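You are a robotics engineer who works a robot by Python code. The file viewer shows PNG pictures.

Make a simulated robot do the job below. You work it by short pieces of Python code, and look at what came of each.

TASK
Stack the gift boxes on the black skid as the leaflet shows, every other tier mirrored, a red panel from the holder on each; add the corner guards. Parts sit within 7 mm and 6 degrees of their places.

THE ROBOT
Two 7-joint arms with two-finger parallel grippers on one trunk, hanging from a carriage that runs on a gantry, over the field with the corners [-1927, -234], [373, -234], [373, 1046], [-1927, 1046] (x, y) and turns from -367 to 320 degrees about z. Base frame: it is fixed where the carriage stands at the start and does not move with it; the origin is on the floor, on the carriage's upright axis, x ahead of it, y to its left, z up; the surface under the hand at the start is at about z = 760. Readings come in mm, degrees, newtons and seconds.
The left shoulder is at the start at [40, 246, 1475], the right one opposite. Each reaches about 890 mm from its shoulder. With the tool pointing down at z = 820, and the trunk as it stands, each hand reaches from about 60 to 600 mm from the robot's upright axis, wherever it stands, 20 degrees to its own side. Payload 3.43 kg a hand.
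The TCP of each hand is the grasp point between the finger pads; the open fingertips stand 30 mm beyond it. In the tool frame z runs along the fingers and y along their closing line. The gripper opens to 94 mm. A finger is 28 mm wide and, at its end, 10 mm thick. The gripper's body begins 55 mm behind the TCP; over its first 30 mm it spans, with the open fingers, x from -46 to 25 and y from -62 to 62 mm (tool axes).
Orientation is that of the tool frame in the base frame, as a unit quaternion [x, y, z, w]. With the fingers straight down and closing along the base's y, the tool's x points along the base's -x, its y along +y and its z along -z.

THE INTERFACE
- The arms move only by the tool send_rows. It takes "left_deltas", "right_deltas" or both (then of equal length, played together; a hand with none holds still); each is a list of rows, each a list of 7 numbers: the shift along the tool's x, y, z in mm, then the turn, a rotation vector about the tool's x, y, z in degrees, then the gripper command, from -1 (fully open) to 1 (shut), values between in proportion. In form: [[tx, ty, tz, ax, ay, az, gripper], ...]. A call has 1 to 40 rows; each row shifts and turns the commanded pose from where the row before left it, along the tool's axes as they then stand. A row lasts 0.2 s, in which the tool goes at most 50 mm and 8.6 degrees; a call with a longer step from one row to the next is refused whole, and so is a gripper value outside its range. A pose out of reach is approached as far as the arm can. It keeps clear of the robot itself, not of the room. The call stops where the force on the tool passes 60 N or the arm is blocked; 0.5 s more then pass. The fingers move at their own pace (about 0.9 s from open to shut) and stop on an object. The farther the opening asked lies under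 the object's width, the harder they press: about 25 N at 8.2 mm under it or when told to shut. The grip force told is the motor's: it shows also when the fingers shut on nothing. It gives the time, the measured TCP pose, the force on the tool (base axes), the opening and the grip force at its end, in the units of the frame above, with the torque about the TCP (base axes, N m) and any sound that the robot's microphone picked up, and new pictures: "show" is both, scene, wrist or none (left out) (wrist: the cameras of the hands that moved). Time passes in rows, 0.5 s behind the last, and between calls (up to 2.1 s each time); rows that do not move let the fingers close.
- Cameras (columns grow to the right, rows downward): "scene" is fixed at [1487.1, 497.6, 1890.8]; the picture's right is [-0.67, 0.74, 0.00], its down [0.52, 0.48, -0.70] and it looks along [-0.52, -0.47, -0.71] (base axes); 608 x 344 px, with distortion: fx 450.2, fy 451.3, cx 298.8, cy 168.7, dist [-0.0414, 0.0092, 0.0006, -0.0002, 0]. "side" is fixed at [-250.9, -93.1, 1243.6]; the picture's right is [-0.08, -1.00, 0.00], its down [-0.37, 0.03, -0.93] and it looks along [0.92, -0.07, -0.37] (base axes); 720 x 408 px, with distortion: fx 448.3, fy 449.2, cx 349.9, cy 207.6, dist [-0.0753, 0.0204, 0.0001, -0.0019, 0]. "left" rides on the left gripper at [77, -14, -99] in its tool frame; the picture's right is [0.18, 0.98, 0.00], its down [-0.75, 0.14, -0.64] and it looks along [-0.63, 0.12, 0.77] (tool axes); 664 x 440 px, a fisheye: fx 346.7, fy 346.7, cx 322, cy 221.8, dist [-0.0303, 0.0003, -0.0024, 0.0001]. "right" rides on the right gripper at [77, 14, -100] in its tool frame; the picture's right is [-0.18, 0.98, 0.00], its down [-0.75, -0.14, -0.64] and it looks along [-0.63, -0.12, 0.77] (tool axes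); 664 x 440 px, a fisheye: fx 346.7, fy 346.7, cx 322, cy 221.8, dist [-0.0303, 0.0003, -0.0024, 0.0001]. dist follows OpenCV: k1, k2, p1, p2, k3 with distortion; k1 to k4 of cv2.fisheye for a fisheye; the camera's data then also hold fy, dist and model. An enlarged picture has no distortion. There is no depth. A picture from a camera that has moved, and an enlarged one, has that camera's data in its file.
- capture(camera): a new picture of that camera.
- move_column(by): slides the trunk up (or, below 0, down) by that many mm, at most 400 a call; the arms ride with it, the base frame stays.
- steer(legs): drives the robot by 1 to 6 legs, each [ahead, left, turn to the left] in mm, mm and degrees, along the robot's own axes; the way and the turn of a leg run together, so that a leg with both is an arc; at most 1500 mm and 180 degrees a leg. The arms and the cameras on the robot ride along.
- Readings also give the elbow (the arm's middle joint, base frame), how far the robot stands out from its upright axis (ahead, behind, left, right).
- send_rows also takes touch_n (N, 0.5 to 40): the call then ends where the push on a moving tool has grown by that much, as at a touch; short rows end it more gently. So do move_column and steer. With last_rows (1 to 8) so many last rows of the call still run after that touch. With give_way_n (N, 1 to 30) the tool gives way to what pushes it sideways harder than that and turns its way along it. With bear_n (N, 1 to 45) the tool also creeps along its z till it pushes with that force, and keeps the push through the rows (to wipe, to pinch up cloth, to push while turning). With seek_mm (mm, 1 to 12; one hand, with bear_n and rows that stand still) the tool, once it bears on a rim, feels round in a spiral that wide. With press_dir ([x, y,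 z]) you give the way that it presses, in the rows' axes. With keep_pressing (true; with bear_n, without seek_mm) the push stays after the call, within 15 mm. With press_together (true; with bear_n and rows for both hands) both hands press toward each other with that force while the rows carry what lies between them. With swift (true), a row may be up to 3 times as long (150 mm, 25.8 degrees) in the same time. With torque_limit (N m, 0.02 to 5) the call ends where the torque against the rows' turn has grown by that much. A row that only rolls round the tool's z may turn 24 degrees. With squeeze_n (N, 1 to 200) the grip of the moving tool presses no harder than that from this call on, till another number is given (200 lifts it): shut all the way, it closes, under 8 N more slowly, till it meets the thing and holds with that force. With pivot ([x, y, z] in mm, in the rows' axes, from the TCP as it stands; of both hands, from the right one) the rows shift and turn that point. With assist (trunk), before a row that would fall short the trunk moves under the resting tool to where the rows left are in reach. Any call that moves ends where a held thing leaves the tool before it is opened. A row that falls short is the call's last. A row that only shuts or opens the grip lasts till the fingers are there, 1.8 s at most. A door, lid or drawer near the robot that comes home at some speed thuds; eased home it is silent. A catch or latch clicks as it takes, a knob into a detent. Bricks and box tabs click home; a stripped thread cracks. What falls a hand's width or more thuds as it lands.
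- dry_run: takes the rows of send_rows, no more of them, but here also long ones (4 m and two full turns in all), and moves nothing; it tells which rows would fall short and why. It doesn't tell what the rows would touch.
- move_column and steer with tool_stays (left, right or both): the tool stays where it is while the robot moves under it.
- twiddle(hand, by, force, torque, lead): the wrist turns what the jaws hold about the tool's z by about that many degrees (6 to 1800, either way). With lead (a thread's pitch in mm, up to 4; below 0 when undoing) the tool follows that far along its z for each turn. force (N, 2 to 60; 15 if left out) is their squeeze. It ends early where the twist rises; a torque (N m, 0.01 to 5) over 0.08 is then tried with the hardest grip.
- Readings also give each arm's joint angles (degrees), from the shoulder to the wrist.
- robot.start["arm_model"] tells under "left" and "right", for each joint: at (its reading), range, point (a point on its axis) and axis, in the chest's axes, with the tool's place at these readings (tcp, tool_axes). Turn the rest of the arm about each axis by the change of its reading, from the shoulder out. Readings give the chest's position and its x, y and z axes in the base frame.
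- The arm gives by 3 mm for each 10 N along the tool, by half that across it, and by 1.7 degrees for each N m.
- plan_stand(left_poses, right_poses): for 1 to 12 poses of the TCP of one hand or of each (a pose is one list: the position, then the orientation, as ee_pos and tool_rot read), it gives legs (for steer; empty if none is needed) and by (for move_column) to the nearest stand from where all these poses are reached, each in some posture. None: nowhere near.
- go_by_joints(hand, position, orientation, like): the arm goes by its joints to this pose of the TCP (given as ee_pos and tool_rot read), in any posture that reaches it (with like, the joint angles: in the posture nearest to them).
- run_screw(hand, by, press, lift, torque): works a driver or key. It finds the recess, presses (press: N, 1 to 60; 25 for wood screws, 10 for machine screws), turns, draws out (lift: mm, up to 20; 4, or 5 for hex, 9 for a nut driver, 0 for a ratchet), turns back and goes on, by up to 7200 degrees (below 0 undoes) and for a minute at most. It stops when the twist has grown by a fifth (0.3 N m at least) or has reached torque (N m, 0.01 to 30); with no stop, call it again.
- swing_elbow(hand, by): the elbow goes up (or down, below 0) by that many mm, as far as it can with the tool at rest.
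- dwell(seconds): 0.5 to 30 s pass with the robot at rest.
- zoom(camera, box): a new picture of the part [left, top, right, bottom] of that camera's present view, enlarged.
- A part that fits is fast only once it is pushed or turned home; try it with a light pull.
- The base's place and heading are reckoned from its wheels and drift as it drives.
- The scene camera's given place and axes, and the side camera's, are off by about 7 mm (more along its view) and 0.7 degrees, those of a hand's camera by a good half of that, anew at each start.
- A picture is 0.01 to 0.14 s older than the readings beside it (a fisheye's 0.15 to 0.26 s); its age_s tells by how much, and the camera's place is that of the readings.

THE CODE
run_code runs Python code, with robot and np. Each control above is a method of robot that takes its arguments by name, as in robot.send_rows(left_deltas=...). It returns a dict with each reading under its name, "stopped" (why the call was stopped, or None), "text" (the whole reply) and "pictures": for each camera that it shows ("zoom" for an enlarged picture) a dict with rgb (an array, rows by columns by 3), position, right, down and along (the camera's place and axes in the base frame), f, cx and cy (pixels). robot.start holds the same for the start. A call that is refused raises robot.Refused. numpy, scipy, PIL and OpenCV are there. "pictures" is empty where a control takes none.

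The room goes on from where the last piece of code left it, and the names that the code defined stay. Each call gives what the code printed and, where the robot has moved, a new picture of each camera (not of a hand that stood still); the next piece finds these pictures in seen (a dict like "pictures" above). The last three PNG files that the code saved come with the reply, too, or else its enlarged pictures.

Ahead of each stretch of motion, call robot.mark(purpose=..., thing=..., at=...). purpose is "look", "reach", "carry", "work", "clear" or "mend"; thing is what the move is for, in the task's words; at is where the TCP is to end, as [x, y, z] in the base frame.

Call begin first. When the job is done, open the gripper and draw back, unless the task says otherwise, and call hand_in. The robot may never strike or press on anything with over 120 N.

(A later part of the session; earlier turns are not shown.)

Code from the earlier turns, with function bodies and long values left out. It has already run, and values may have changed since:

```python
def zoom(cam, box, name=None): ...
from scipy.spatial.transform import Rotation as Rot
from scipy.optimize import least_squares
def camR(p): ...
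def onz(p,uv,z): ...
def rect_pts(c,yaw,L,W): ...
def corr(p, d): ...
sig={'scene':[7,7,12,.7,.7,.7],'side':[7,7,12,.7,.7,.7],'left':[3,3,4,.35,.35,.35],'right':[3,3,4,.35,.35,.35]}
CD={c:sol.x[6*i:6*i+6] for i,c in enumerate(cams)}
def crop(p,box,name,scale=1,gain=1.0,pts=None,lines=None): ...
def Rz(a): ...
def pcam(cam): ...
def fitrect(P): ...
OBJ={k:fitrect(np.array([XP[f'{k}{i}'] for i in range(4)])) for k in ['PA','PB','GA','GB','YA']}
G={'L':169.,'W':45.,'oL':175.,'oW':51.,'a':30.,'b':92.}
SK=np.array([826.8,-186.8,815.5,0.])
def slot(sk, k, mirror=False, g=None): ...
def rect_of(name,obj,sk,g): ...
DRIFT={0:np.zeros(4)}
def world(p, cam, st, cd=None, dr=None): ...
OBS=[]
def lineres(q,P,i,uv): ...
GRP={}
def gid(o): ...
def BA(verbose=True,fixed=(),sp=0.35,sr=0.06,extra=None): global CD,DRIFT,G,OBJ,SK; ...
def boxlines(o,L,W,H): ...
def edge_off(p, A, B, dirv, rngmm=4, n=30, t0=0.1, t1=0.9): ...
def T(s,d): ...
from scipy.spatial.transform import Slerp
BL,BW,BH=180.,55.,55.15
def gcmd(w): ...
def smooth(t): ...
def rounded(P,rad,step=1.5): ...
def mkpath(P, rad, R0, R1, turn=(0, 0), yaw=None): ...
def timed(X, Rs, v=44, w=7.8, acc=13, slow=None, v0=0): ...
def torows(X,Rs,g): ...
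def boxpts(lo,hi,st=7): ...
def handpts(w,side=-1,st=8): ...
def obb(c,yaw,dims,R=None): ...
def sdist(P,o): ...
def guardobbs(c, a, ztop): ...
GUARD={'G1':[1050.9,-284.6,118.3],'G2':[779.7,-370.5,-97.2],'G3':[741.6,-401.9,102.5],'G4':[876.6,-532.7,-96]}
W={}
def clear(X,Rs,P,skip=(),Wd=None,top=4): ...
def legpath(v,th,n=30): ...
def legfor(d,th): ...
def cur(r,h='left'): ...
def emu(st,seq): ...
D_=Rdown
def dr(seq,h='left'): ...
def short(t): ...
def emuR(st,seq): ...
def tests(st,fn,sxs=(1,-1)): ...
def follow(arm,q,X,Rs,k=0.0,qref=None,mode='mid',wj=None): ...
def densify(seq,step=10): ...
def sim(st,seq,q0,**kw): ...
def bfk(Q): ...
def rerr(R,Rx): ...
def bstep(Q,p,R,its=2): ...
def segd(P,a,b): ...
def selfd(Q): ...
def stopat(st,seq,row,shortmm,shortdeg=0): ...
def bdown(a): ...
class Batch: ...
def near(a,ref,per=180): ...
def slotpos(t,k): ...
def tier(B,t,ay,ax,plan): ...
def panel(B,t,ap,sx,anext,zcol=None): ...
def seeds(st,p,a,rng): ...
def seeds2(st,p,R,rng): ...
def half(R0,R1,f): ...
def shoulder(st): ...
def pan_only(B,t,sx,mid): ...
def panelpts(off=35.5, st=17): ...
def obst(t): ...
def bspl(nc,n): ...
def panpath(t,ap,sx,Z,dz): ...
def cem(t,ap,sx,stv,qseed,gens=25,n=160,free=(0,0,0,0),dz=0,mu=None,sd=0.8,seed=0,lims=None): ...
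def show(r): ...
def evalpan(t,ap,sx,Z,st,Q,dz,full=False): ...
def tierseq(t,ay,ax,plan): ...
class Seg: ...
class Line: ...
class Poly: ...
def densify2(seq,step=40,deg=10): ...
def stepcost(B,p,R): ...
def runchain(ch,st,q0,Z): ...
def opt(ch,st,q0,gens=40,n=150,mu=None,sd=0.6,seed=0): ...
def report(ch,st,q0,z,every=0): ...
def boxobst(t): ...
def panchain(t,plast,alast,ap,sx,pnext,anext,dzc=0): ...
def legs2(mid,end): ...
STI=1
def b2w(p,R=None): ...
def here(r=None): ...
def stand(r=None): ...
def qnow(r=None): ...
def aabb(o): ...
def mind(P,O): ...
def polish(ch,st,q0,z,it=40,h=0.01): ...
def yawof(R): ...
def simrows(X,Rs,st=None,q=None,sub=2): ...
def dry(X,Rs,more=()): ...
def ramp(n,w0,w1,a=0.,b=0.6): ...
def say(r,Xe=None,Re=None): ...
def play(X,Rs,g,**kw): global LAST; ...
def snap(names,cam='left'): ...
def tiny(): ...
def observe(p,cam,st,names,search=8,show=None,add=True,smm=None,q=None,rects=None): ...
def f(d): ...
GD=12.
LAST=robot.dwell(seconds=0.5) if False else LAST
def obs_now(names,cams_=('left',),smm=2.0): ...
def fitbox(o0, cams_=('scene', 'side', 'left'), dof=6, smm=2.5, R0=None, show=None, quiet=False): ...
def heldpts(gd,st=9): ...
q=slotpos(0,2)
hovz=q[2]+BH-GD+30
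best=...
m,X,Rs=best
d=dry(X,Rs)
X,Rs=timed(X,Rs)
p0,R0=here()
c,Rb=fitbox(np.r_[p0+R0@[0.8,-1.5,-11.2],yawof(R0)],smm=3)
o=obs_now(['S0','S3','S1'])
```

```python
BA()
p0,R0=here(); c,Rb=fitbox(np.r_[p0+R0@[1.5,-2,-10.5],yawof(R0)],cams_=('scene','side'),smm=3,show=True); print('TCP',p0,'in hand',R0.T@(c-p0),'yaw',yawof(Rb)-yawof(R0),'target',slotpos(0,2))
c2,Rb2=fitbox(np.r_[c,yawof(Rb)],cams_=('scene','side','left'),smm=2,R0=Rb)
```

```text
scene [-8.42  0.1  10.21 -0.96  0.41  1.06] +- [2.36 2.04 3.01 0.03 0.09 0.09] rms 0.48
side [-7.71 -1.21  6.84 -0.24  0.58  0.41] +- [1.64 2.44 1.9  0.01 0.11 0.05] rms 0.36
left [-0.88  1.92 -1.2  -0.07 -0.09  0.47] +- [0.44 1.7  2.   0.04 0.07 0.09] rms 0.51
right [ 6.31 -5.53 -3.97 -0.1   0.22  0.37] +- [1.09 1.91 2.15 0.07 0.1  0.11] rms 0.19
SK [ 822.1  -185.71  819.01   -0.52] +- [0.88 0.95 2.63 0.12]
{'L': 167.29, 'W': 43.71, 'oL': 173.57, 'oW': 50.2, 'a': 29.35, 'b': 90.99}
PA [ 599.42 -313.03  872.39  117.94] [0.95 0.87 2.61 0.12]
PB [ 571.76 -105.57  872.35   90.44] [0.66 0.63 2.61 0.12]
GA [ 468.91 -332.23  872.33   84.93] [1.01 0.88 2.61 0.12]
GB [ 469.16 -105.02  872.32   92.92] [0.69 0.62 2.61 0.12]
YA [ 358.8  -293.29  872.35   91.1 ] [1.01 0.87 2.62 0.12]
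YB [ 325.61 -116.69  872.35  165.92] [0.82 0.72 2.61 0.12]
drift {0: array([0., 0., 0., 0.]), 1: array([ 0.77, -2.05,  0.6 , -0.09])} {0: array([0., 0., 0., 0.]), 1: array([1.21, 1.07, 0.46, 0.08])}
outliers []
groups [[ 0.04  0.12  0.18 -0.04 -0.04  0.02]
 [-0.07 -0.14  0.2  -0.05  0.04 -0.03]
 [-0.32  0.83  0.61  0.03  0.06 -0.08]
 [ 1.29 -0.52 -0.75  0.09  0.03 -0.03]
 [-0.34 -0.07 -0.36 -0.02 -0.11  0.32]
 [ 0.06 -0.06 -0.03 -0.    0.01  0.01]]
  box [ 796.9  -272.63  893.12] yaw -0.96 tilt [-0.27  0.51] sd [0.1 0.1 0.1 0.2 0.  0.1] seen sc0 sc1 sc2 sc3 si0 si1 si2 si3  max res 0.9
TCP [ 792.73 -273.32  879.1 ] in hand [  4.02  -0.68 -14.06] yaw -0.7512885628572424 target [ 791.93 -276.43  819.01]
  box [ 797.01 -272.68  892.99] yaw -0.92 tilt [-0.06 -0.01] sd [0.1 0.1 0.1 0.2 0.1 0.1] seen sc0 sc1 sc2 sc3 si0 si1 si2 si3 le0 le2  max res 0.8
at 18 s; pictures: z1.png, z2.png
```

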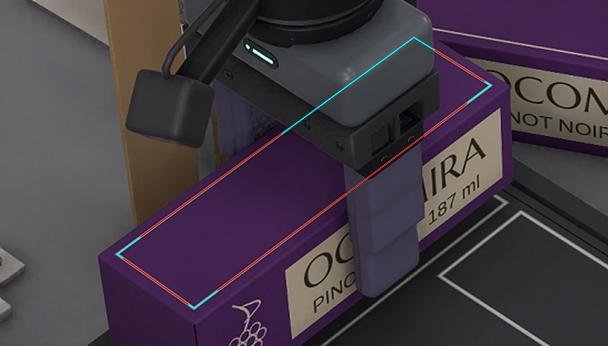

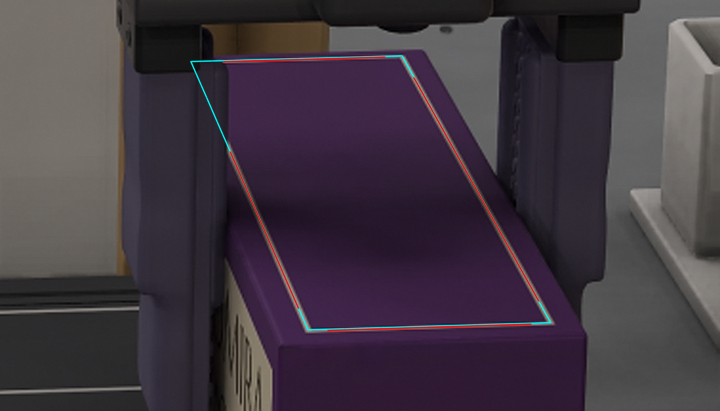

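```python
ALLOBS=list(OBS); keepD=DRIFT[1].copy()
OBS[:]=[o for o in ALLOBS if o['st']==0]; del DRIFT[1]; GRP.clear()
BA(); WORLD=dict(CD={k:v.copy() for k,v in CD.items()},SK=SK.copy(),G=dict(G),OBJ={k:v.copy() for k,v in OBJ.items()})
DRIFT[1]=np.array([6.,-7,0,-0.1]); HOBS=[o for o in ALLOBS if o['cam']=='left']; OBS[:]=[]
def handfit(verbose=True):
    obs=HOBS+[o for o in OBS if o['cam']=='left']; HOBS[:]=obs; OBS[:]=[]
    for o in obs:
        if 'P' not in o: o['P']=rect_of(o['name'],OBJ,SK,G)
    groups=list(dict.fromkeys(gid(o) for o in obs)); gi=[groups.index(gid(o)) for o in obs]
    def f(x):
        r=[]; qs={}
        for o,g in zip(obs,gi):
            if g not in qs: qs[g]=world(o['p'],'left',o['st'],{'left':x[:6]+x[10+6*g:16+6*g]},{0:np.zeros(4),1:x[6:10]})
            q=dict(qs[g],f=o['p']['f'],cx=o['p']['cx'],cy=o['p']['cy']); r.append(lineres(q,o['P'],o['side'],o['uv'])*np.linalg.norm(o['P'].mean(0)-q['position'])*np.sqrt(o['w'])/0.15)
        return np.concatenate(r+[x[:6]/sig['left'],x[6:10]/[10,10,2,1],(x[10:].reshape(-1,6)/[1.2,1.2,1.2,.25,.25,.25]).ravel()])
    so=least_squares(f,np.r_[CD['left'],DRIFT[1],np.zeros(6*len(groups))],loss='soft_l1',f_scale=2); x=so.x; CD['left']=x[:6]; DRIFT[1]=x[6:10]
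    if verbose:
        print('hand-eye',x[:6],'drift',x[6:10],'rms',np.sqrt(np.mean(so.fun[:2*len(obs)]**2)).round(2))
        for g,gg in enumerate(groups):
            o=obs[gi.index(g)]; d=x[10+6*g:16+6*g]; R=camR(o['p']); print('  ',np.round(gg[1]),gi.count(g),'pos',d[:3]@R,'rot',d[3:]@R)
handfit()
p0,R0=here(); c,Rb=fitbox(np.r_[p0+R0@[1.5,-2,-10.5],yawof(R0)],cams_=('scene','side'),smm=3); print('TCP',p0,'in hand',R0.T@(c-p0),'yaw',yawof(Rb)-yawof(R0),'target',slotpos(0,2)); tiny()
```

```text
scene [-2.24  3.94 -2.35 -0.97  0.04  0.69] +- [4.47 3.46 8.53 0.03 0.13 0.13] rms 0.47
side [ 0.91  0.03  2.61 -0.24  0.1   0.21] +- [3.01 2.56 4.68 0.02 0.17 0.07] rms 0.35
left [-2.08  1.66 -0.87 -0.14  0.27  0.03] +- [2.33 2.22 2.61 0.07 0.13 0.15] rms 0.47
right [ 1.46 -2.69 -1.5  -0.1   0.55 -0.02] +- [2.5  2.31 2.68 0.07 0.13 0.15] rms 0.2
SK [ 827.08 -185.07  815.95   -0.  ] +- [3.34 2.42 3.23 0.18]
{'L': 168.72, 'W': 44.08, 'oL': 175.08, 'oW': 50.64, 'a': 29.61, 'b': 91.76}
PA [ 603.67 -315.49  869.77  118.45] [2.68 2.28 3.03 0.18]
PB [ 573.85 -106.54  869.72   90.97] [2.52 2.19 3.03 0.18]
GA [ 472.23 -336.05  869.69   85.46] [2.5  2.28 3.03 0.18]
GB [ 470.38 -106.93  869.68   93.45] [2.39 2.15 3.03 0.18]
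YA [ 360.82 -297.81  869.7    91.63] [2.49 2.21 3.03 0.18]
YB [ 325.71 -120.    869.7   166.44] [2.47 2.16 3.03 0.18]
drift {0: array([0., 0., 0., 0.])} {0: array([0., 0., 0., 0.])}
outliers []
groups [[-0.03  0.02 -0.01 -0.    0.01  0.  ]
 [ 0.02 -0.03 -0.01 -0.    0.01 -0.  ]]
hand-eye [-1.66  1.12 -1.03 -0.07  0.13  0.16] drift [ 4.72 -5.01 -0.1  -0.01] rms 0.46
   [ 466.  -12. 1171.] 27 pos [ 0.56 -0.35  0.21] rot [ 0.04 -0.07  0.2 ]
   [ 374. -452. 1171.] 3 pos [ 0.05 -0.6  -0.04] rot [-0.21 -0.12 -0.12]
   [ 652. -376. 1031.] 21 pos [-0.56 -1.61  0.32] rot [-0.08 -0.04  0.11]
   [ 647. -370.  958.] 9 pos [-0.65  0.97 -0.45] rot [-0.04 -0.02  0.17]
   [ 871. -257.  978.] 4 pos [1.11 1.14 0.1 ] rot [ 0.03 -0.13 -0.43]
  box [ 802.61 -272.92  890.63] yaw -0.41 tilt [-0.3   0.53] sd [0.1 0.1 0.1 0.2 0.  0.1] seen sc0 sc1 sc2 sc3 si0 si1 si2 si3  max res 0.8
TCP [ 797.05 -275.7   878.4 ] in hand [  5.43  -2.76 -12.28] yaw -0.28690046168823546 target [ 797.46 -276.83  815.95]
at 18 s; pictures: none, as the robot has not moved
```

```python
def placepath(c,Rb,t,k,over=1.2,Hbox=None):
    p0,R0=here(); q=slotpos(t,k)+[0,0,BH]
    if Hbox is not None: q[2]=Hbox
    Rt=Rz(near(SK[3]+90*k,yawof(Rb))); dR=Rt@Rb.T; p1=q+dR@(p0-c)-[0,0,over]; R1=dR@R0; h=p0[2]-p1[2]
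    X,Rs=mkpath([p0,p1+[0,0,h*0.55],p1],[(h*0.35,h*0.25)],R0,R1,turn=(0,h*0.35)); return timed(X,Rs,v=10,acc=5,slow=(0,10,5,3))
X,Rs=placepath(c,Rb,0,2); print(np.round(X-X[0],1).tolist())
r=play(X,Rs,1.0); c,Rb=fitbox(np.r_[slotpos(0,2)+[0,0,BH],0],cams_=('scene','side'),smm=3); print(c-slotpos(0,2)); tiny()
```

```text
[[0.0, 0.0, 0.0], [-1.5, -1.2, -2.8], [-4.4, -3.4, -9.7], [-5.0, -3.9, -15.6], [-5.0, -3.9, -18.6], [-5.0, -3.9, -20.8]]
t 18.8 stop None p [ 792.3 -278.9  860.1] yaw 0.45 F [0.1, 0.4, -1.7] T [0.0, 0.12, 0.01] w 60.2 gf 24.5 q [33, 63, -83, 90, -44, -22, 13] chest z 1475.1 | off [0.22 0.68 2.49] rot [-0.19 -0.05  0.16] left joints allow a turn about the tool's z of: [200.0, -170.0]
  box [ 797.53 -275.94  871.89] yaw 0.25 tilt [ 0.01 -0.05] sd [0.1 0.1 0.1 0.2 0.  0.1] seen sc0 sc1 sc2 sc3 si0 si1 si2 si3  max res 0.5
[ 0.06  0.89 55.94]
at 19 s; pictures: scene, left, side
```

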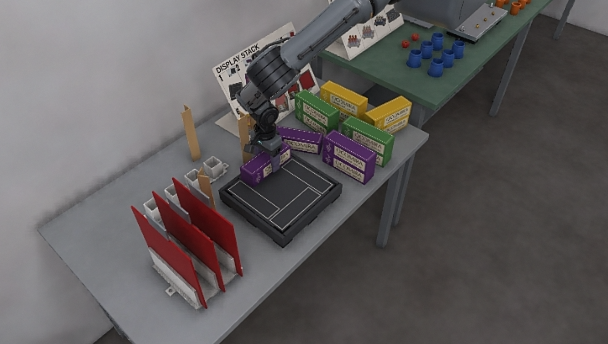

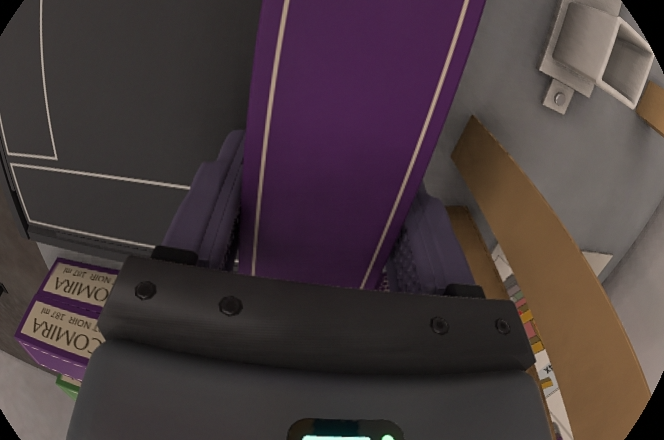

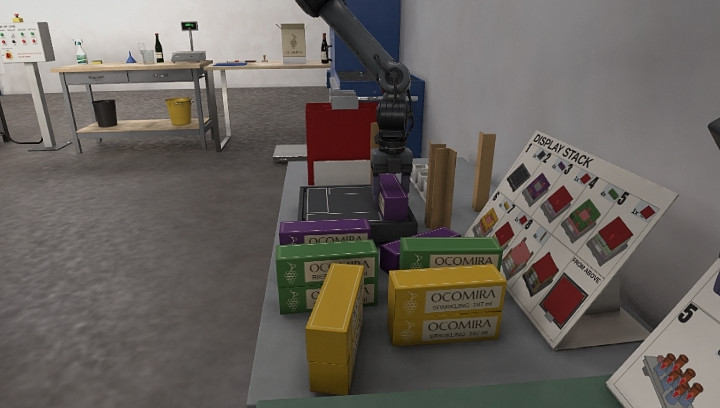

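```python
BH=55.8; PLACED={}; BOXW={}
def setbox(n,c,yaw): W[n]=[obb(np.array(c)-[0,0,BH/2],yaw,[BL,BW,BH])]
def measure_next(n):
    o=OBJ[n[:2]]-[0,0,BH if n[-1]=='2' else 0,0]; c,R=fitbox(o,cams_=('scene','side'),smm=4,dof=3); BOXW[n]=np.r_[c,yawof(R)]; setbox(n,c,yawof(R)); return BOXW[n]
def reachpath(n,a,zup,zover,via=None,p0=None,R0=None):
    if p0 is None: p0,R0=here()
    o=BOXW[n]; pg=np.array([o[0],o[1],o[2]-GD]); Rg=D_(near(o[3],a)); h0=zup-p0[2]; h1=zover-pg[2]
    P=[p0,[p0[0],p0[1],zup]]+([via] if via is not None else [])+[[pg[0],pg[1],zover],pg]
    rad=[(min(25,h0-40),45)]+([(45,45)] if via is not None else [])+[(50,min(h1-46,35))]
    X,Rs=mkpath(P,rad,R0,Rg,turn=(46,52),yaw=near(o[3],a)-yawof(R0)); return timed(X,Rs,slow=(0,30,35,16))
def pad(X,Rs,g,first=None,last=None):
    g=list(np.broadcast_to(g,len(X)-1))
    if first is not None: X=np.vstack([X[:1],X]); Rs=np.concatenate([Rs[:1],Rs]); g=[first]+g
    if last is not None: X=np.vstack([X,X[-1:]]); Rs=np.concatenate([Rs,Rs[-1:]]); g=g+[last]
    return X,Rs,g
def fine(X,Rs): a,b,_=densify2(list(zip(X,Rs)),8,3); return a,b
setbox('T02',c,yawof(Rb)); o=measure_next('PA2')
X,Rs=reachpath('PA2',-62,935,915,via=[690,-275,935]); print(len(X)-1,simrows(X,Rs)[1]); print(clear(*fine(X,Rs),handpts(78),top=7)); print(dry(X,Rs)); tiny()
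```

```text
box [ 603.72 -315.5   813.62] yaw 116.96 tilt [-0.  0.] sd [0.1 0.1 0.1 0.  0.  0.1] seen sc0 sc1 sc2 si0 si1 si3  max res 1.1
16 end [39, 36, -94, 78, -45, -31, -35] err 0.0 cam 153 mar J5:22 J2min 36 jstep 9 links G2:58
[('T02', (8.5, 6)), ('PA2', (11.5, 47)), ('table', (12.2, 53)), ('skid', (14.1, 0)), ('G3', (23.7, 36)), ('GA', (25.1, 52)), ('G2', (29.2, 13))]
every row is in reach
at 19 s; pictures: scene, side
```

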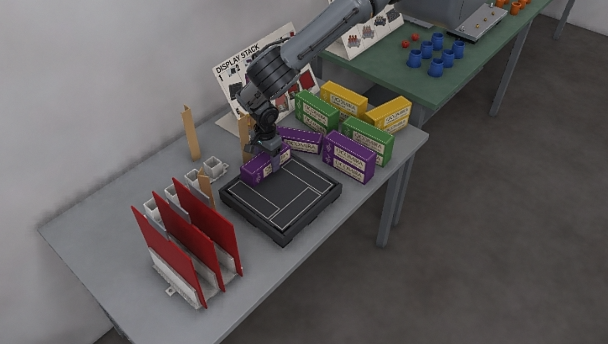

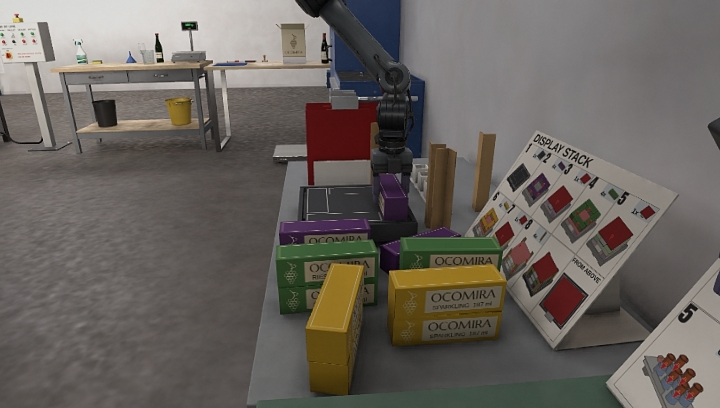

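```python
def letgo(thing,w=78):
    global LAST
    p,R=here(); robot.mark(purpose='clear',thing=thing,at=[float(v) for v in p+[0,0,60]])
    LAST=robot.send_rows(left_deltas=[[0,0,0,0,0,0,gcmd(w)]]); say(LAST)
def mark(purpose,thing,p): robot.mark(purpose=purpose,thing=thing,at=[float(round(v,1)) for v in p])
letgo('purple gift box')
X,Rs=reachpath('PA2',-62,935,915,via=[690,-275,935]); mark('reach','purple gift box',X[-1]); r=play(*pad(X,Rs,gcmd(78),last=1.0))
def check(t,k):
    q=slotpos(t,k); c,R=fitbox(np.r_[q+[0,0,BH],90*k],cams_=('scene','side'),smm=3,quiet=True); PLACED[t,k]=np.r_[c-q,yawof(R@Rz(-90*k))]; setbox(f'T{t}{k}',c,yawof(R)); print('placed',t,k,PLACED[t,k])
def inhand(cams_=('scene','side')):
    p0,R0=here(); c,Rb=fitbox(np.r_[p0+R0@IH,yawof(R0)],cams_=cams_,smm=4.5); print('  in hand',R0.T@(c-p0),'yaw',round(yawof(Rb)-yawof(R0),2)); return c,Rb
IH=np.array([2,-1.5,-12.]); check(0,2); c,Rb=inhand(); tiny()
```

```text
t 19.5 stop None p [ 792.9 -277.6  859.3] yaw 0.45 F [0.6, -0.3, -0.3] T [-0.01, 0.0, 0.02] w 78.5 gf 0.1 q [33, 63, -83, 90, -44, -22, 13] chest z 1475.0 left joints allow a turn about the tool's z of: [200.0, -170.0]
t 23.0 stop stopped in row 16 (left hand): the force on the tool passed its limit at 68 N (the readings are from after the stop); the commanded pose is now the measured one p [ 596.2 -318.9  843. ] yaw -64.02 F [0.2, 0.3, 4.1] T [-0.14, 0.17, -0.01] w 78.5 gf 0.5 q [42, 41, -93, 88, -48, -31, -32] chest z 1473.4 | off [-7.48 -3.36 41.38] rot [-1.17  2.47 -0.99] left joints allow a turn about the tool's z of: [170.0, -360.0] stops so far: 1, the hardest at 68 N stopped in row 16 (left hand): the force on the tool passed its limit at 68 N (the readings are from after the stop); the commanded pose is now the measured one
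placed 0 2 [ 0.12  0.82 55.76  0.23]
  box [ 601.82 -323.66  855.06] yaw -52.71 tilt [-0.    0.06] sd [4.5 3.5 5.  2.  2.  2.2] seen sc3  max res 3.8
  in hand [  6.75  -2.33 -12.18] yaw 11.32
at 23 s; hardest force stop 68 N; pictures: scene, left, side
```

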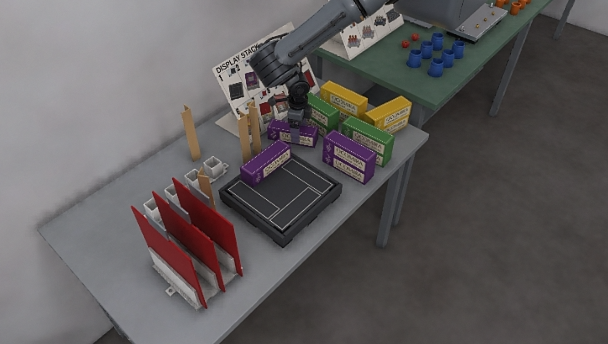

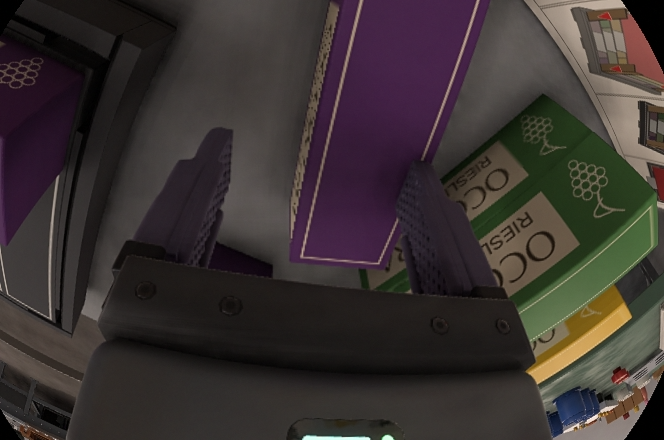

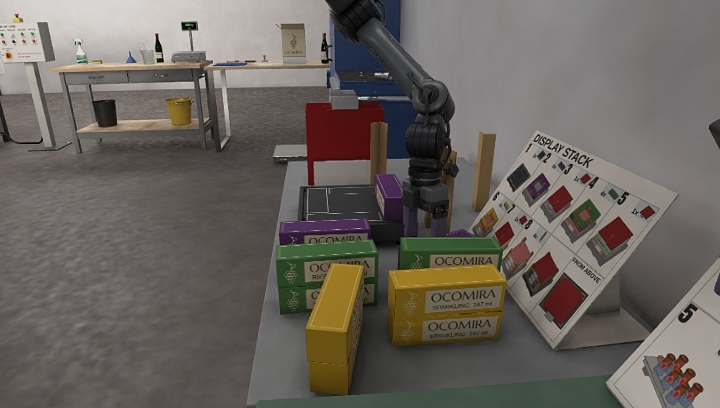

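```python
p0,R0=here()
for dx in(-12,-20):
    c,Rb=fitbox(BOXW['PA2']+[dx,dx*0.5,0,0],cams_=('scene','left'),smm=6,dof=3,show=True)
print('TCP',p0,yawof(R0),'box in hand',R0.T@(c-p0))
for n in('GA','PB'): fitbox(OBJ[n],cams_=('scene','side'),smm=3,dof=3); print('   was',OBJ[n])
zoom('scene',[225,85,345,175],'z3.png')
print(np.c_[X,np.r_[0,np.linalg.norm(np.diff(X,axis=0),axis=1)]].round(0))
```

```text
box [ 591.72 -321.5   813.62] yaw 116.96 tilt [0. 0.] sd [5.  5.  0.3 0.  0.  3. ] seen  max res 0.0
  box [ 583.63 -325.54  813.62] yaw 114.69 tilt [-0. -0.] sd [2.1 4.5 0.3 0.  0.  0.6] seen le0  max res 0.8
TCP [ 596.24 -318.85  843.  ] -64.02442747178688 box in hand [ 0.51 12.86 30.03]
  box [ 472.27 -336.03  869.75] yaw 85.41 tilt [-0.01  0.  ] sd [0.1 0.1 0.1 0.  0.  0.1] seen sc0 sc1 sc2 si0 si1 si2 si3  max res 1.4
   was [ 472.23 -336.05  869.69   85.46]
  box [ 573.73 -106.43  869.75] yaw 90.94 tilt [-0.01  0.  ] sd [0.1 0.1 0.1 0.  0.  0.1] seen sc0 sc1 sc2 sc3 si0 si1 si2 si3  max res 1.1
   was [ 573.85 -106.54  869.72   90.97]
[[ 793. -278.  859.    0.]
 [ 793. -278.  867.    7.]
 [ 793. -278.  887.   20.]
 [ 793. -278.  914.   27.]
 [ 780. -277.  930.   20.]
 [ 754. -277.  935.   26.]
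 [ 725. -276.  935.   29.]
 [ 698. -279.  933.   27.]
 [ 673. -285.  930.   26.]
 [ 649. -294.  925.   26.]
 [ 625. -306.  917.   28.]
 [ 607. -314.  897.   28.]
 [ 604. -315.  867.   30.]
 [ 604. -315.  841.   26.]
 [ 604. -315.  825.   16.]
 [ 604. -315.  809.   16.]
 [ 604. -315.  802.    7.]]
at 23 s; pictures: z1.png, z2.png, z3.png
```

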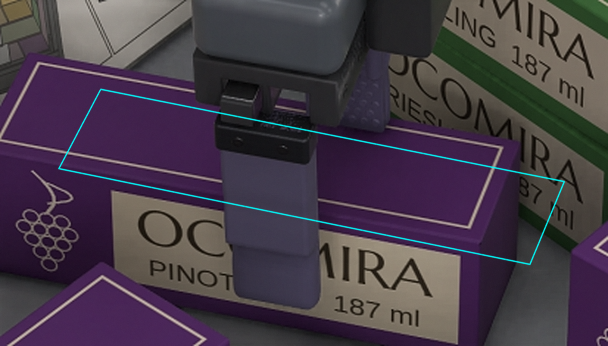

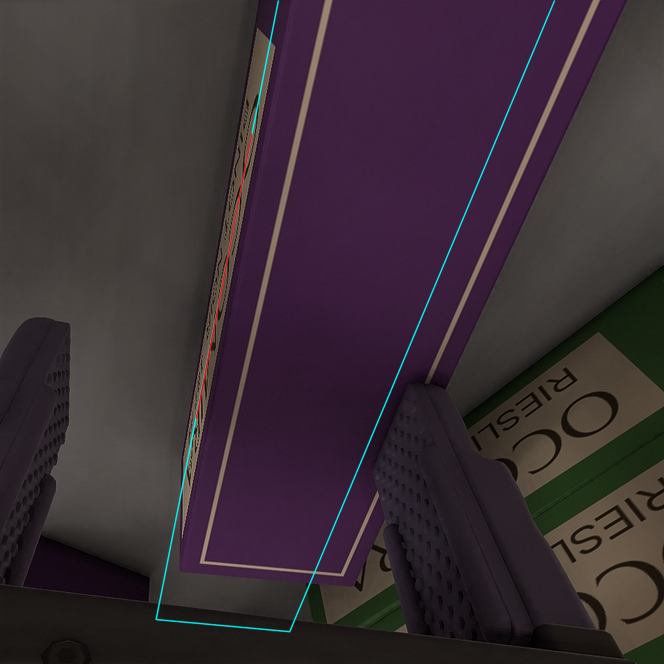

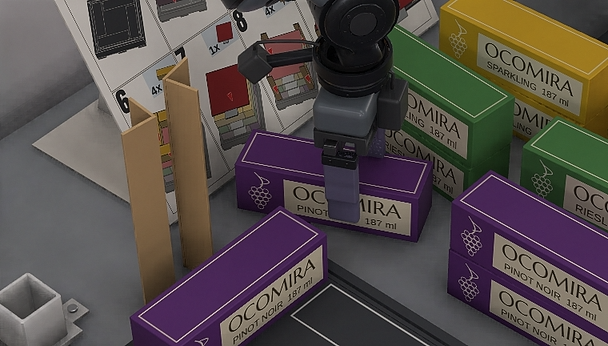

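```python
pz=corr(zoom('scene',[225,85,345,175]),CD['scene'])
P=onz(pz,[[243,133],[424,166],[411,197]],813.7); print(P)
yaw=np.degrees(np.arctan2(*(P[1]-P[0])[1::-1])); c0=(P[0]+P[2])/2
c,Rb=fitbox(np.r_[c0,yaw],cams_=('scene','left'),smm=4,dof=3,show=True)
print('moved',c-BOXW['PA2'][:3],'TCP',p0,yawof(R0),'box in hand',R0.T@(c-p0))
```

```text
[[ 611.97 -447.19  813.7 ]
 [ 533.63 -284.77  813.7 ]
 [ 574.86 -265.62  813.7 ]]
  box [ 588.03 -355.6   814.19] yaw 115.6 tilt [ 0. -0.] sd [0.4 0.5 0.3 0.  0.  0.2] seen sc0 sc2 le0 le1 le2  max res 3.7
moved [-15.69 -40.1    0.57] TCP [ 596.24 -318.85  843.  ] -64.02442747178688 box in hand [29.46 22.08 29.87]
at 23 s; pictures: z1.png, z2.png
```

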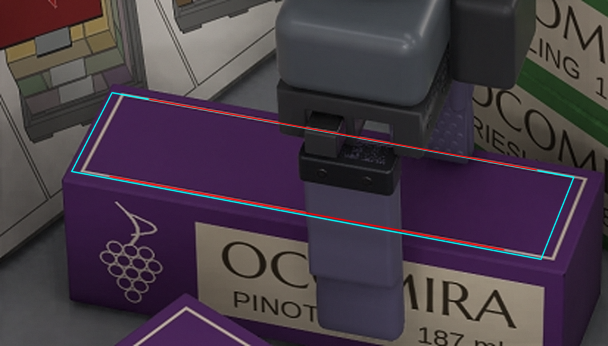

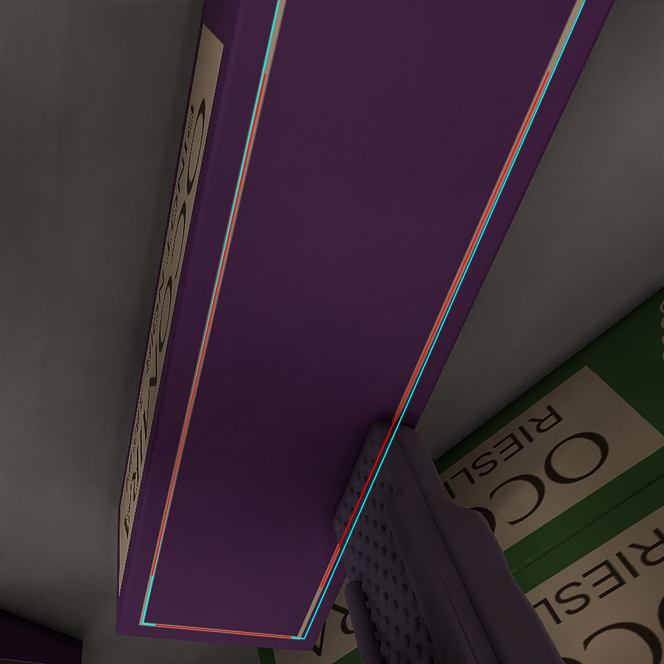

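```python
print(r['text'])
rows=np.array(torows(*pad(X,Rs,gcmd(78),last=1.0))); print(rows.round(2))
B=Batch(np.array([stand()]),np.array([[33,63,-83,90,-44,-22,13.]])); B.log=[]
for p,R in zip(X,Rs): stepcost(B,p[None],R[None]); stepcost(B,p[None],R[None])
print(np.array(B.log)[1::2,:7].round(0))
```

```text
time_s: 23.0
left_ee_pos: [591.6, -313.8, 843.1]
left_tool_rot: [0.848, -0.53, -0.013, 0.02]
left_ft_force: [0.2, 0.3, 4.1]
left_ft_torque: [-0.14, 0.17, -0.01]
left_width: 78.5
left_gripper_force: 0.5
left_joint angles: [42.5, 40.6, -93.3, 88.3, -47.6, -31.4, -31.7]
left_elbow: [817.6, -189.2, 1266.9]
right_ee_pos: [-30.3, -431.4, 1075.6]
right_tool_rot: [0.69, 0.724, 0.0, 0.0]
right_ft_force: [-0.8, -0.6, -0.5]
right_ft_torque: [-0.03, 0.01, 0.01]
right_width: 94.0
right_gripper_force: 0.1
right_joint angles: [73.1, 67.9, -92.0, 99.4, -73.6, -9.0, 120.3]
right_elbow: [-173.8, -202.6, 1426.4]
left joints allow a turn about the tool's z of: [170.0, -360.0]
trunk travel left (down, up): [-629.0, 152.0]
robot x, y, heading: [366.2, 18.0, -87.2]
stands out: [489.0, 94.0, 516.0, 618.0]
chest position: [365.4, 14.4, 1473.4]
chest axes: [[0.0486, -0.9988, 0.0002], [0.9988, 0.0486, 0.0002], [-0.0002, 0.0002, 1.0]]
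stops so far: 1, the hardest at 68 N
stopped in row 16 (left hand): the force on the tool passed its limit at 68 N (the readings are from after the stop); the commanded pose is now the measured one
[[  0.     0.    -7.45   0.     0.     0.    -0.66]
 [  0.     0.   -20.33   0.     0.     0.    -0.66]
 [ -0.32  -0.01 -26.95   0.     0.     1.15  -0.66]
 [-12.83  -0.17 -15.68   0.     0.     3.55  -0.66]
 [-25.59   1.25  -5.15   0.     0.     5.7   -0.66]
 [-28.84   4.57  -0.01   0.     0.     7.58  -0.66]
 [-24.85  10.54   1.52   0.     0.     7.77  -0.66]
 [-20.1   16.23   3.14   0.     0.     7.77  -0.66]
 [-14.96  21.12   4.75   0.     0.     7.77  -0.66]
 [-10.79  24.23   8.91   0.     0.     7.77  -0.66]
 [ -5.54  18.99  19.48   0.     0.     6.84  -0.66]
 [ -0.58   3.51  29.81   0.     0.     5.71  -0.66]
 [  0.     0.    25.99   0.     0.     1.88  -0.66]
 [  0.     0.    16.45   0.     0.     0.    -0.66]
 [  0.     0.    15.75   0.     0.     0.    -0.66]
 [  0.     0.     7.45   0.     0.     0.    -0.66]
 [  0.     0.     0.     0.     0.     0.     1.  ]]
[[ 33.  63. -83.  90. -43. -22.  13.]
 [ 33.  64. -83.  92. -44. -22.  14.]
 [ 34.  67. -82.  95. -46. -23.  15.]
 [ 36.  69. -81. 100. -50. -23.  17.]
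 [ 37.  70. -81. 104. -52. -25.  17.]
 [ 38.  68. -81. 106. -54. -27.  15.]
 [ 39.  65. -82. 108. -56. -30.  12.]
 [ 40.  62. -83. 109. -58. -32.   8.]
 [ 41.  58. -84. 108. -60. -34.   3.]
 [ 42.  54. -85. 106. -62. -34.  -2.]
 [ 44.  49. -86. 103. -62. -35.  -8.]
 [ 44.  45. -88.  98. -60. -35. -15.]
 [ 43.  42. -90.  92. -55. -34. -25.]
 [ 42.  40. -92.  87. -51. -33. -30.]
 [ 41.  38. -92.  84. -48. -33. -32.]
 [ 40.  37. -93.  80. -46. -32. -34.]
 [ 39.  36. -93.  79. -45. -31. -35.]]
at 23 s; pictures: none, as the robot has not moved
```

```python
c0=np.array([588.03,-355.6,813.7])+3*np.array([-0.43,0.9,0])
c,Rb=fitbox(np.r_[c0,115.7],cams_=('scene',),smm=3,dof=3,show=True); BOXW['PA2']=np.r_[c,yawof(Rb)]; setbox('PA2',c,yawof(Rb))
c2,_=fitbox(BOXW['PA2'],cams_=('left',),smm=4,dof=3); print('hand camera minus scene',c2-c)
for n in('GB','YA','YB'): c_,R_=fitbox(OBJ[n],cams_=('scene','side'),smm=3,dof=3,quiet=True); print(n,c_-OBJ[n][:3])
def guardlines(g,ztop=979.6):
    R=Rz(g[2]); c=np.array([g[0],g[1],ztop]); P=[c+R@[35,0,0],c,c+R@[0,35,0]]; return [np.array(P)]+[np.array([p,p-[0,0,221]]) for p in P]
pz=corr(zoom('scene',[165,95,285,215]),CD['scene']); crop(pz,[0,0,608,346],'z2.png',2,1.2,lines=sum([guardlines(g) for g in GUARD.values()],[]));
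```

```text
box [ 585.75 -352.37  813.75] yaw 115.54 tilt [ 0. -0.] sd [0.3 0.3 0.3 0.  0.  0.2] seen sc0 sc1 sc2 sc3  max res 2.5
  box [ 588.03 -354.9   813.6 ] yaw 115.33 tilt [ 0. -0.] sd [0.4 0.5 0.3 0.  0.  0.3] seen le0 le1 le2  max res 1.5
hand camera minus scene [ 2.28 -2.53 -0.15]
GB [-0.25  0.07  0.15]
YA [-0.07  0.06  0.01]
YB [-0.14  0.05  0.05]
at 23 s; pictures: z1.png, z2.png
```

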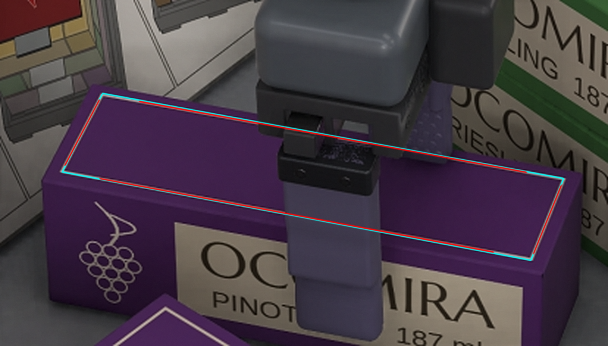

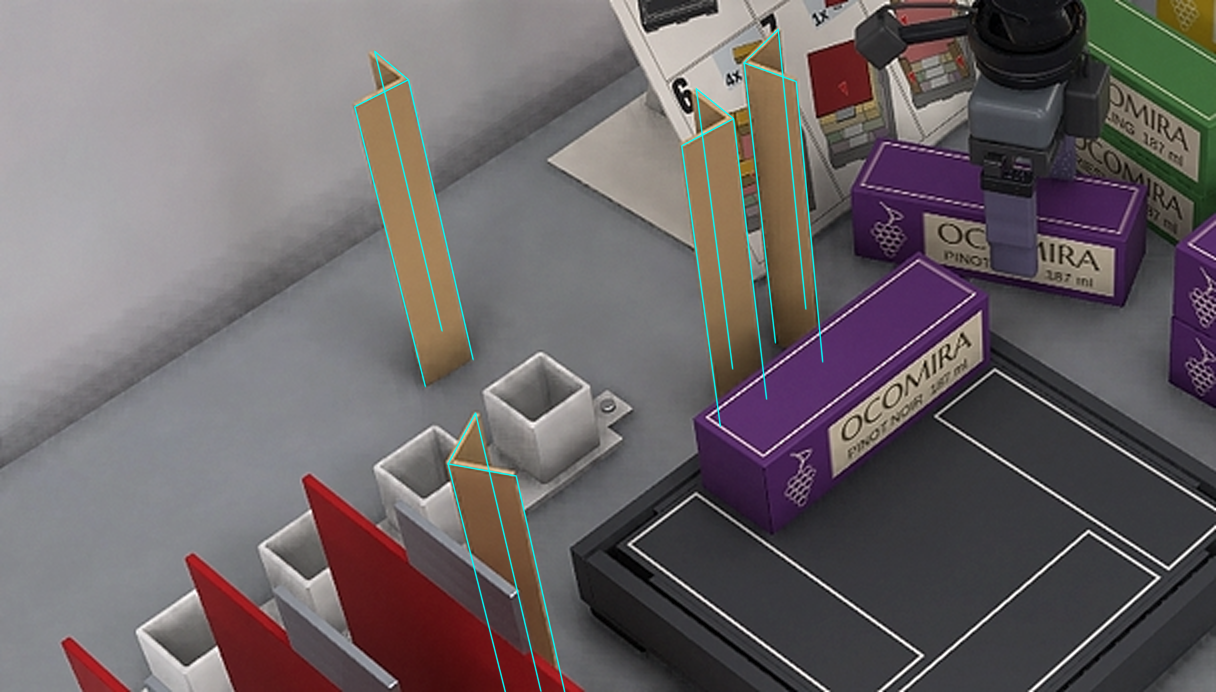

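```python
p0,R0=here(); pg=np.array([587.8,-354.6,813.7-GD]); Rg=D_(115.45-180)
X,Rs=mkpath([p0,p0+[0,0,18],[pg[0],pg[1],862],[pg[0],pg[1],856]],[(10,12),(12,5)],R0,Rg,turn=(5,4)); X,Rs=timed(X,Rs,v=20,acc=9)
print(len(X)-1,clear(*fine(X[1:],Rs[1:]),handpts(80)))
mark('mend','purple gift box',pg); r=play(X,Rs,gcmd(80))
c2,Rb=fitbox(BOXW['PA2']+[2,-2,0,0],cams_=('left',),smm=4,dof=3); p0,R0=here(); e=R0.T@(c2-p0); print('box in hand',e)
def descend_grip(pg,Rg,w=78,thing='gift box',purpose='reach'):
    p0,R0=here(); h=p0[2]-pg[2]
    X,Rs=mkpath([p0,pg+[0,0,h-9],pg],[(3,3)],R0,Rg,turn=(0,h-10)); X,Rs=timed(X,Rs,v=8,acc=6)
    r=play(X,Rs,gcmd(w),touch_n=10)
    if r['stopped'] is None:
        global LAST
        LAST=robot.send_rows(left_deltas=[[0,0,0,0,0,0,1.0]]); say(LAST); return True
    return False
if abs(e[1])<5:
    ok=descend_grip(np.r_[c2[:2],pg[2]],D_(yawof(Rb)-180),80)
    if ok: c,Rb=inhand()
tiny()
```

```text
6 [('PA2', (5.2, 0)), ('GA', (32.8, 9)), ('G3', (32.9, 0)), ('GA2', (38.6, 9))]
t 25.1 stop None p [ 591.4 -353.6  856. ] yaw -64.18 F [-0.5, -0.5, -0.1] T [0.01, 0.0, -0.02] w 80.4 gf 0.2 q [46, 36, -92, 83, -56, -31, -29] chest z 1473.7 | off [3.64 1.05 0.  ] rot [ 0.49 -0.72  0.37] left joints allow a turn about the tool's z of: [170.0, -360.0] stops so far: 1, the hardest at 68 N
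  box [ 588.08 -351.41  813.75] yaw 115.6 tilt [ 0. -0.] sd [0.3 0.5 0.3 0.  0.  0.2] seen le0 le1 le2  max res 0.6
box in hand [-3.29  2.72 42.22]
t 28.0 stop None p [ 586.6 -349.9  802.4] yaw -64.59 F [0.4, 0.8, 0.5] T [0.0, -0.01, -0.02] w 80.4 gf 0.0 q [42, 31, -94, 72, -47, -28, -36] chest z 1473.7 | off [-1.44  1.56  0.7 ] rot [-0.29  0.18 -0.2 ] left joints allow a turn about the tool's z of: [170.0, -360.0] stops so far: 1, the hardest at 68 N
t 29.3 stop None p [ 587.  -349.9  802.5] yaw -64.59 F [0.1, 0.0, -1.6] T [0.11, 0.03, -0.04] w 60.1 gf 25.2 q [42, 31, -94, 72, -47, -28, -36] chest z 1473.7 left joints allow a turn about the tool's z of: [170.0, -360.0] stops so far: 1, the hardest at 68 N
  box [ 587.87 -351.23  813.5 ] yaw -64.35 tilt [-0.1   0.05] sd [0.3 0.3 0.4 0.2 0.3 0.2] seen sc0 sc1 sc2 sc3 si1  max res 0.3
  in hand [  1.63  -0.1  -10.99] yaw 0.24
at 29 s; pictures: scene, left, side
```

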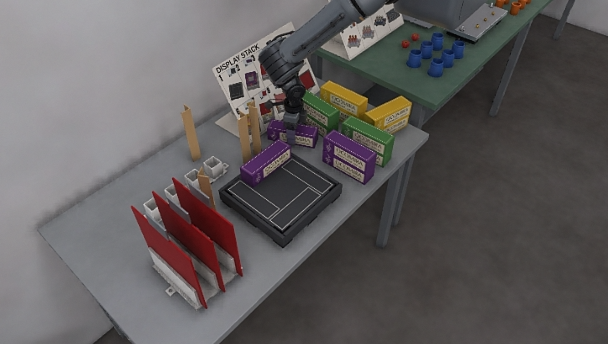

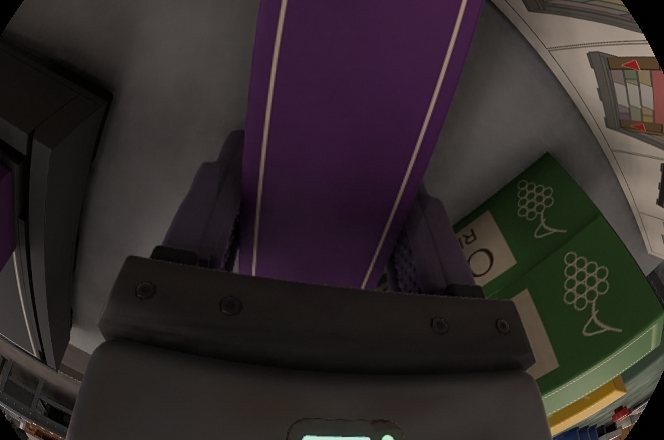

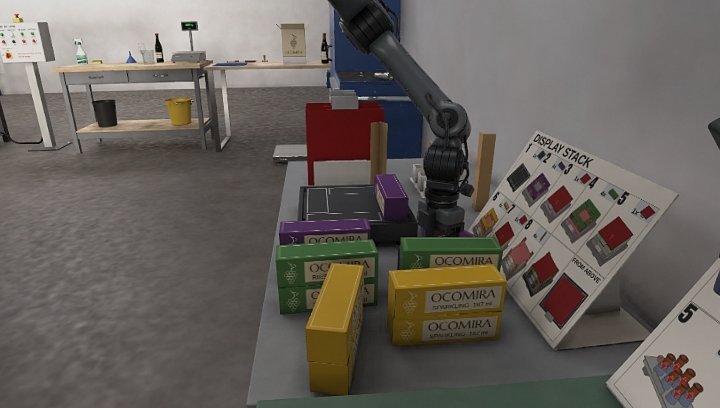

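```python
def carrypath(t,k,a,vias=(),zc=None,hov=10,turn0=None,lift=None):
    p0,R0=here(); q=slotpos(t,k); zh=q[2]+BH-GD+BH+hov; zc=zc or zh+10; Rg=D_(a+SK[3]); pe=np.r_[q[:2]-(Rg@IHm)[:2],zh]
    zl=lift or zc; h0=zl-p0[2]
    P=[p0,[p0[0],p0[1],zl]]+[np.r_[v,zc][:3] for v in vias]+[[pe[0],pe[1],zc],pe]
    d=[np.linalg.norm(np.array(P[i+1])-P[i]) for i in range(len(P)-1)]
    rad=[(min(32,h0*0.5),min(45,d[1]*0.48))]+[(min(70,d[i]*0.5),min(70,d[i+1]*0.5)) for i in range(1,len(P)-3)]+[(min(60,d[-2]*0.48),zc-zh)]
    X,Rs=mkpath(P,rad,R0,Rg,turn=(turn0 or h0-15,25),yaw=a+SK[3]-yawof(R0)); return timed(X,Rs,slow=(6,10,0,30))
def vet(X,Rs,w,held=None,skip=(),more=()):
    F=fine(X,Rs); print(len(X)-1,'rows',simrows(X,Rs)[1]); a=clear(*F,handpts(w),skip=skip,top=4); print(' hand',a); b=[]
    if held is not None: b=clear(*F,held,skip=list(skip)+['table'],top=6); print(' held',b)
    d=dry(X,Rs,more); print(' ',d); return d.startswith('every'),dict(a),dict(b)
IHm=np.array([3.,-1.5,0]); del W['PA2']
X,Rs=carrypath(0,3,-90,vias=[[655,-225]],zc=938); vet(X,Rs,60,heldpts(GD)); tiny()
```

```text
17 rows end [42, 84, -96, 96, -37, -10, -85] err 0.0 cam 152 mar J5:18 J2min 31 jstep 10 links G3:65
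 hand [('GA', (11.5, 0)), ('table', (12.9, 0)), ('T02', (32.8, 75)), ('GA2', (38.3, 0))]
 held [('leaf', (9.9, 1)), ('T02', (10.3, 75)), ('GA2', (17.2, 1)), ('GA', (19.2, 9)), ('PB', (24.2, 29)), ('G3', (44.4, 23))]
  every row is in reach
at 29 s; pictures: scene, side
```

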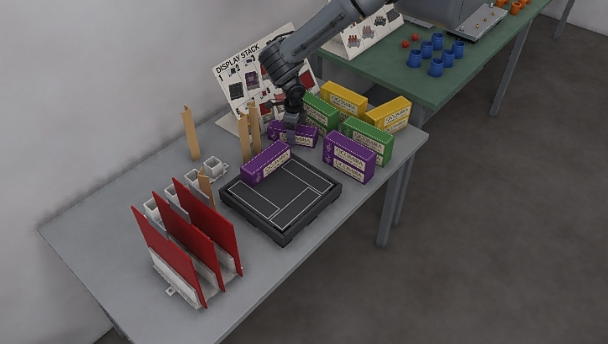

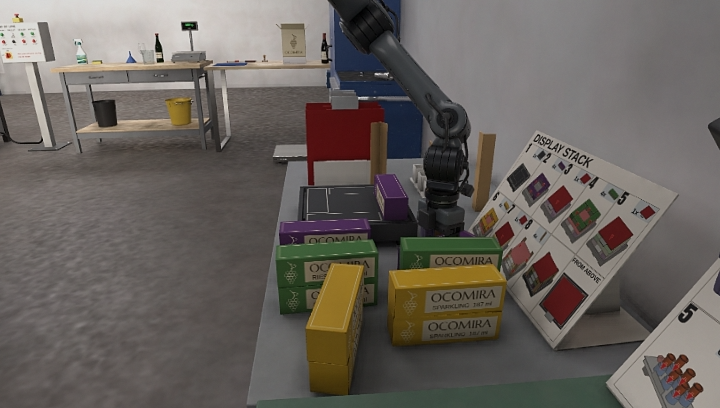

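```python
def lagged(X,Rs,tau=0.22):
    n=len(X)-1; t=np.arange(0,n+4,0.1); Xi=np.stack([np.interp(t,np.arange(n+1),X[:,j]) for j in range(3)],1); Ri=Slerp(np.arange(n+1),Rot.from_matrix(Rs))(np.minimum(t,n)).as_matrix()
    a=0.02/tau; x=X[0].copy(); R=Rs[0].copy(); ox=[]; oR=[]
    for p,Q in zip(Xi,Ri):
        x=x+a*(p-x); R=Rot.from_rotvec(a*Rot.from_matrix(Q@R.T).as_rotvec()).as_matrix()@R; ox.append(x); oR.append(R)
    return np.array(ox)[::2],np.array(oR)[::2]
def vet(X,Rs,w,held=None,skip=(),more=(),dodry=True):
    F1=fine(X,Rs); F2=lagged(X,Rs); F=(np.vstack([F1[0],F2[0]]),np.concatenate([F1[1],F2[1]])); n1=len(F1[0])
    fmt=lambda c:[(k,d,f'{i/n1:.2f}' if i<n1 else f'lag{(i-n1)/len(F2[0]):.2f}') for k,(d,i) in c]
    print(len(X)-1,'rows',simrows(X,Rs)[1]); a=clear(*F,handpts(w),skip=skip,top=4); print(' hand',fmt(a)); b=[]
    if held is not None: b=clear(*F,held,skip=list(skip)+['table'],top=6); print(' held',fmt(b))
    d=dry(X,Rs,more) if dodry else 'every (not run)'; print(' ',d); return d.startswith('every'),{k:v[0] for k,v in a},{k:v[0] for k,v in b}
ok,a,b=vet(X,Rs,60,heldpts(GD),dodry=False)
if min(b.values())>8:
    mark('carry','purple gift box',slotpos(0,3)+[0,0,44]); r=play(X,Rs,1.0); c,Rb=inhand(); print('to target',slotpos(0,3)+[0,0,BH]-c)
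tiny()
```

```text
17 rows end [42, 84, -96, 96, -37, -10, -85] err 0.0 cam 152 mar J5:18 J2min 31 jstep 10 links G3:65
 hand [('GA', 11.5, '0.00'), ('table', 12.9, '0.00'), ('T02', 32.8, '0.99'), ('GA2', 38.3, '0.00')]
 held [('leaf', 9.7, 'lag0.07'), ('T02', 10.3, '0.99'), ('GA2', 17.2, '0.01'), ('GA', 19.2, '0.12'), ('PB', 21.7, 'lag0.40'), ('G3', 42.9, 'lag0.45')]
  every (not run)
t 33.2 stop None p [ 916.4 -214.2  925.7] yaw -89.77 F [-0.1, 0.5, -4.4] T [0.0, 0.01, 0.01] w 60.1 gf 25.0 q [39, 83, -92, 96, -37, -10, -85] chest z 1474.4 | off [-0.97 -2.54  0.15] rot [ 0.   -0.    0.23] left joints allow a turn about the tool's z of: [90.0, -250.0] stops so far: 1, the hardest at 68 N
  box [ 915.18 -214.89  938.47] yaw -89.39 tilt [ 0.26 -0.3 ] sd [0.1 0.1 0.1 0.1 0.2 0.1] seen sc0 sc1 sc2 sc3 si0 si1 si2 si3  max res 0.9
  in hand [  0.66   1.19 -12.76] yaw 0.38
to target [  3.65   0.2  -66.71]
at 33 s; pictures: scene, left, side
```

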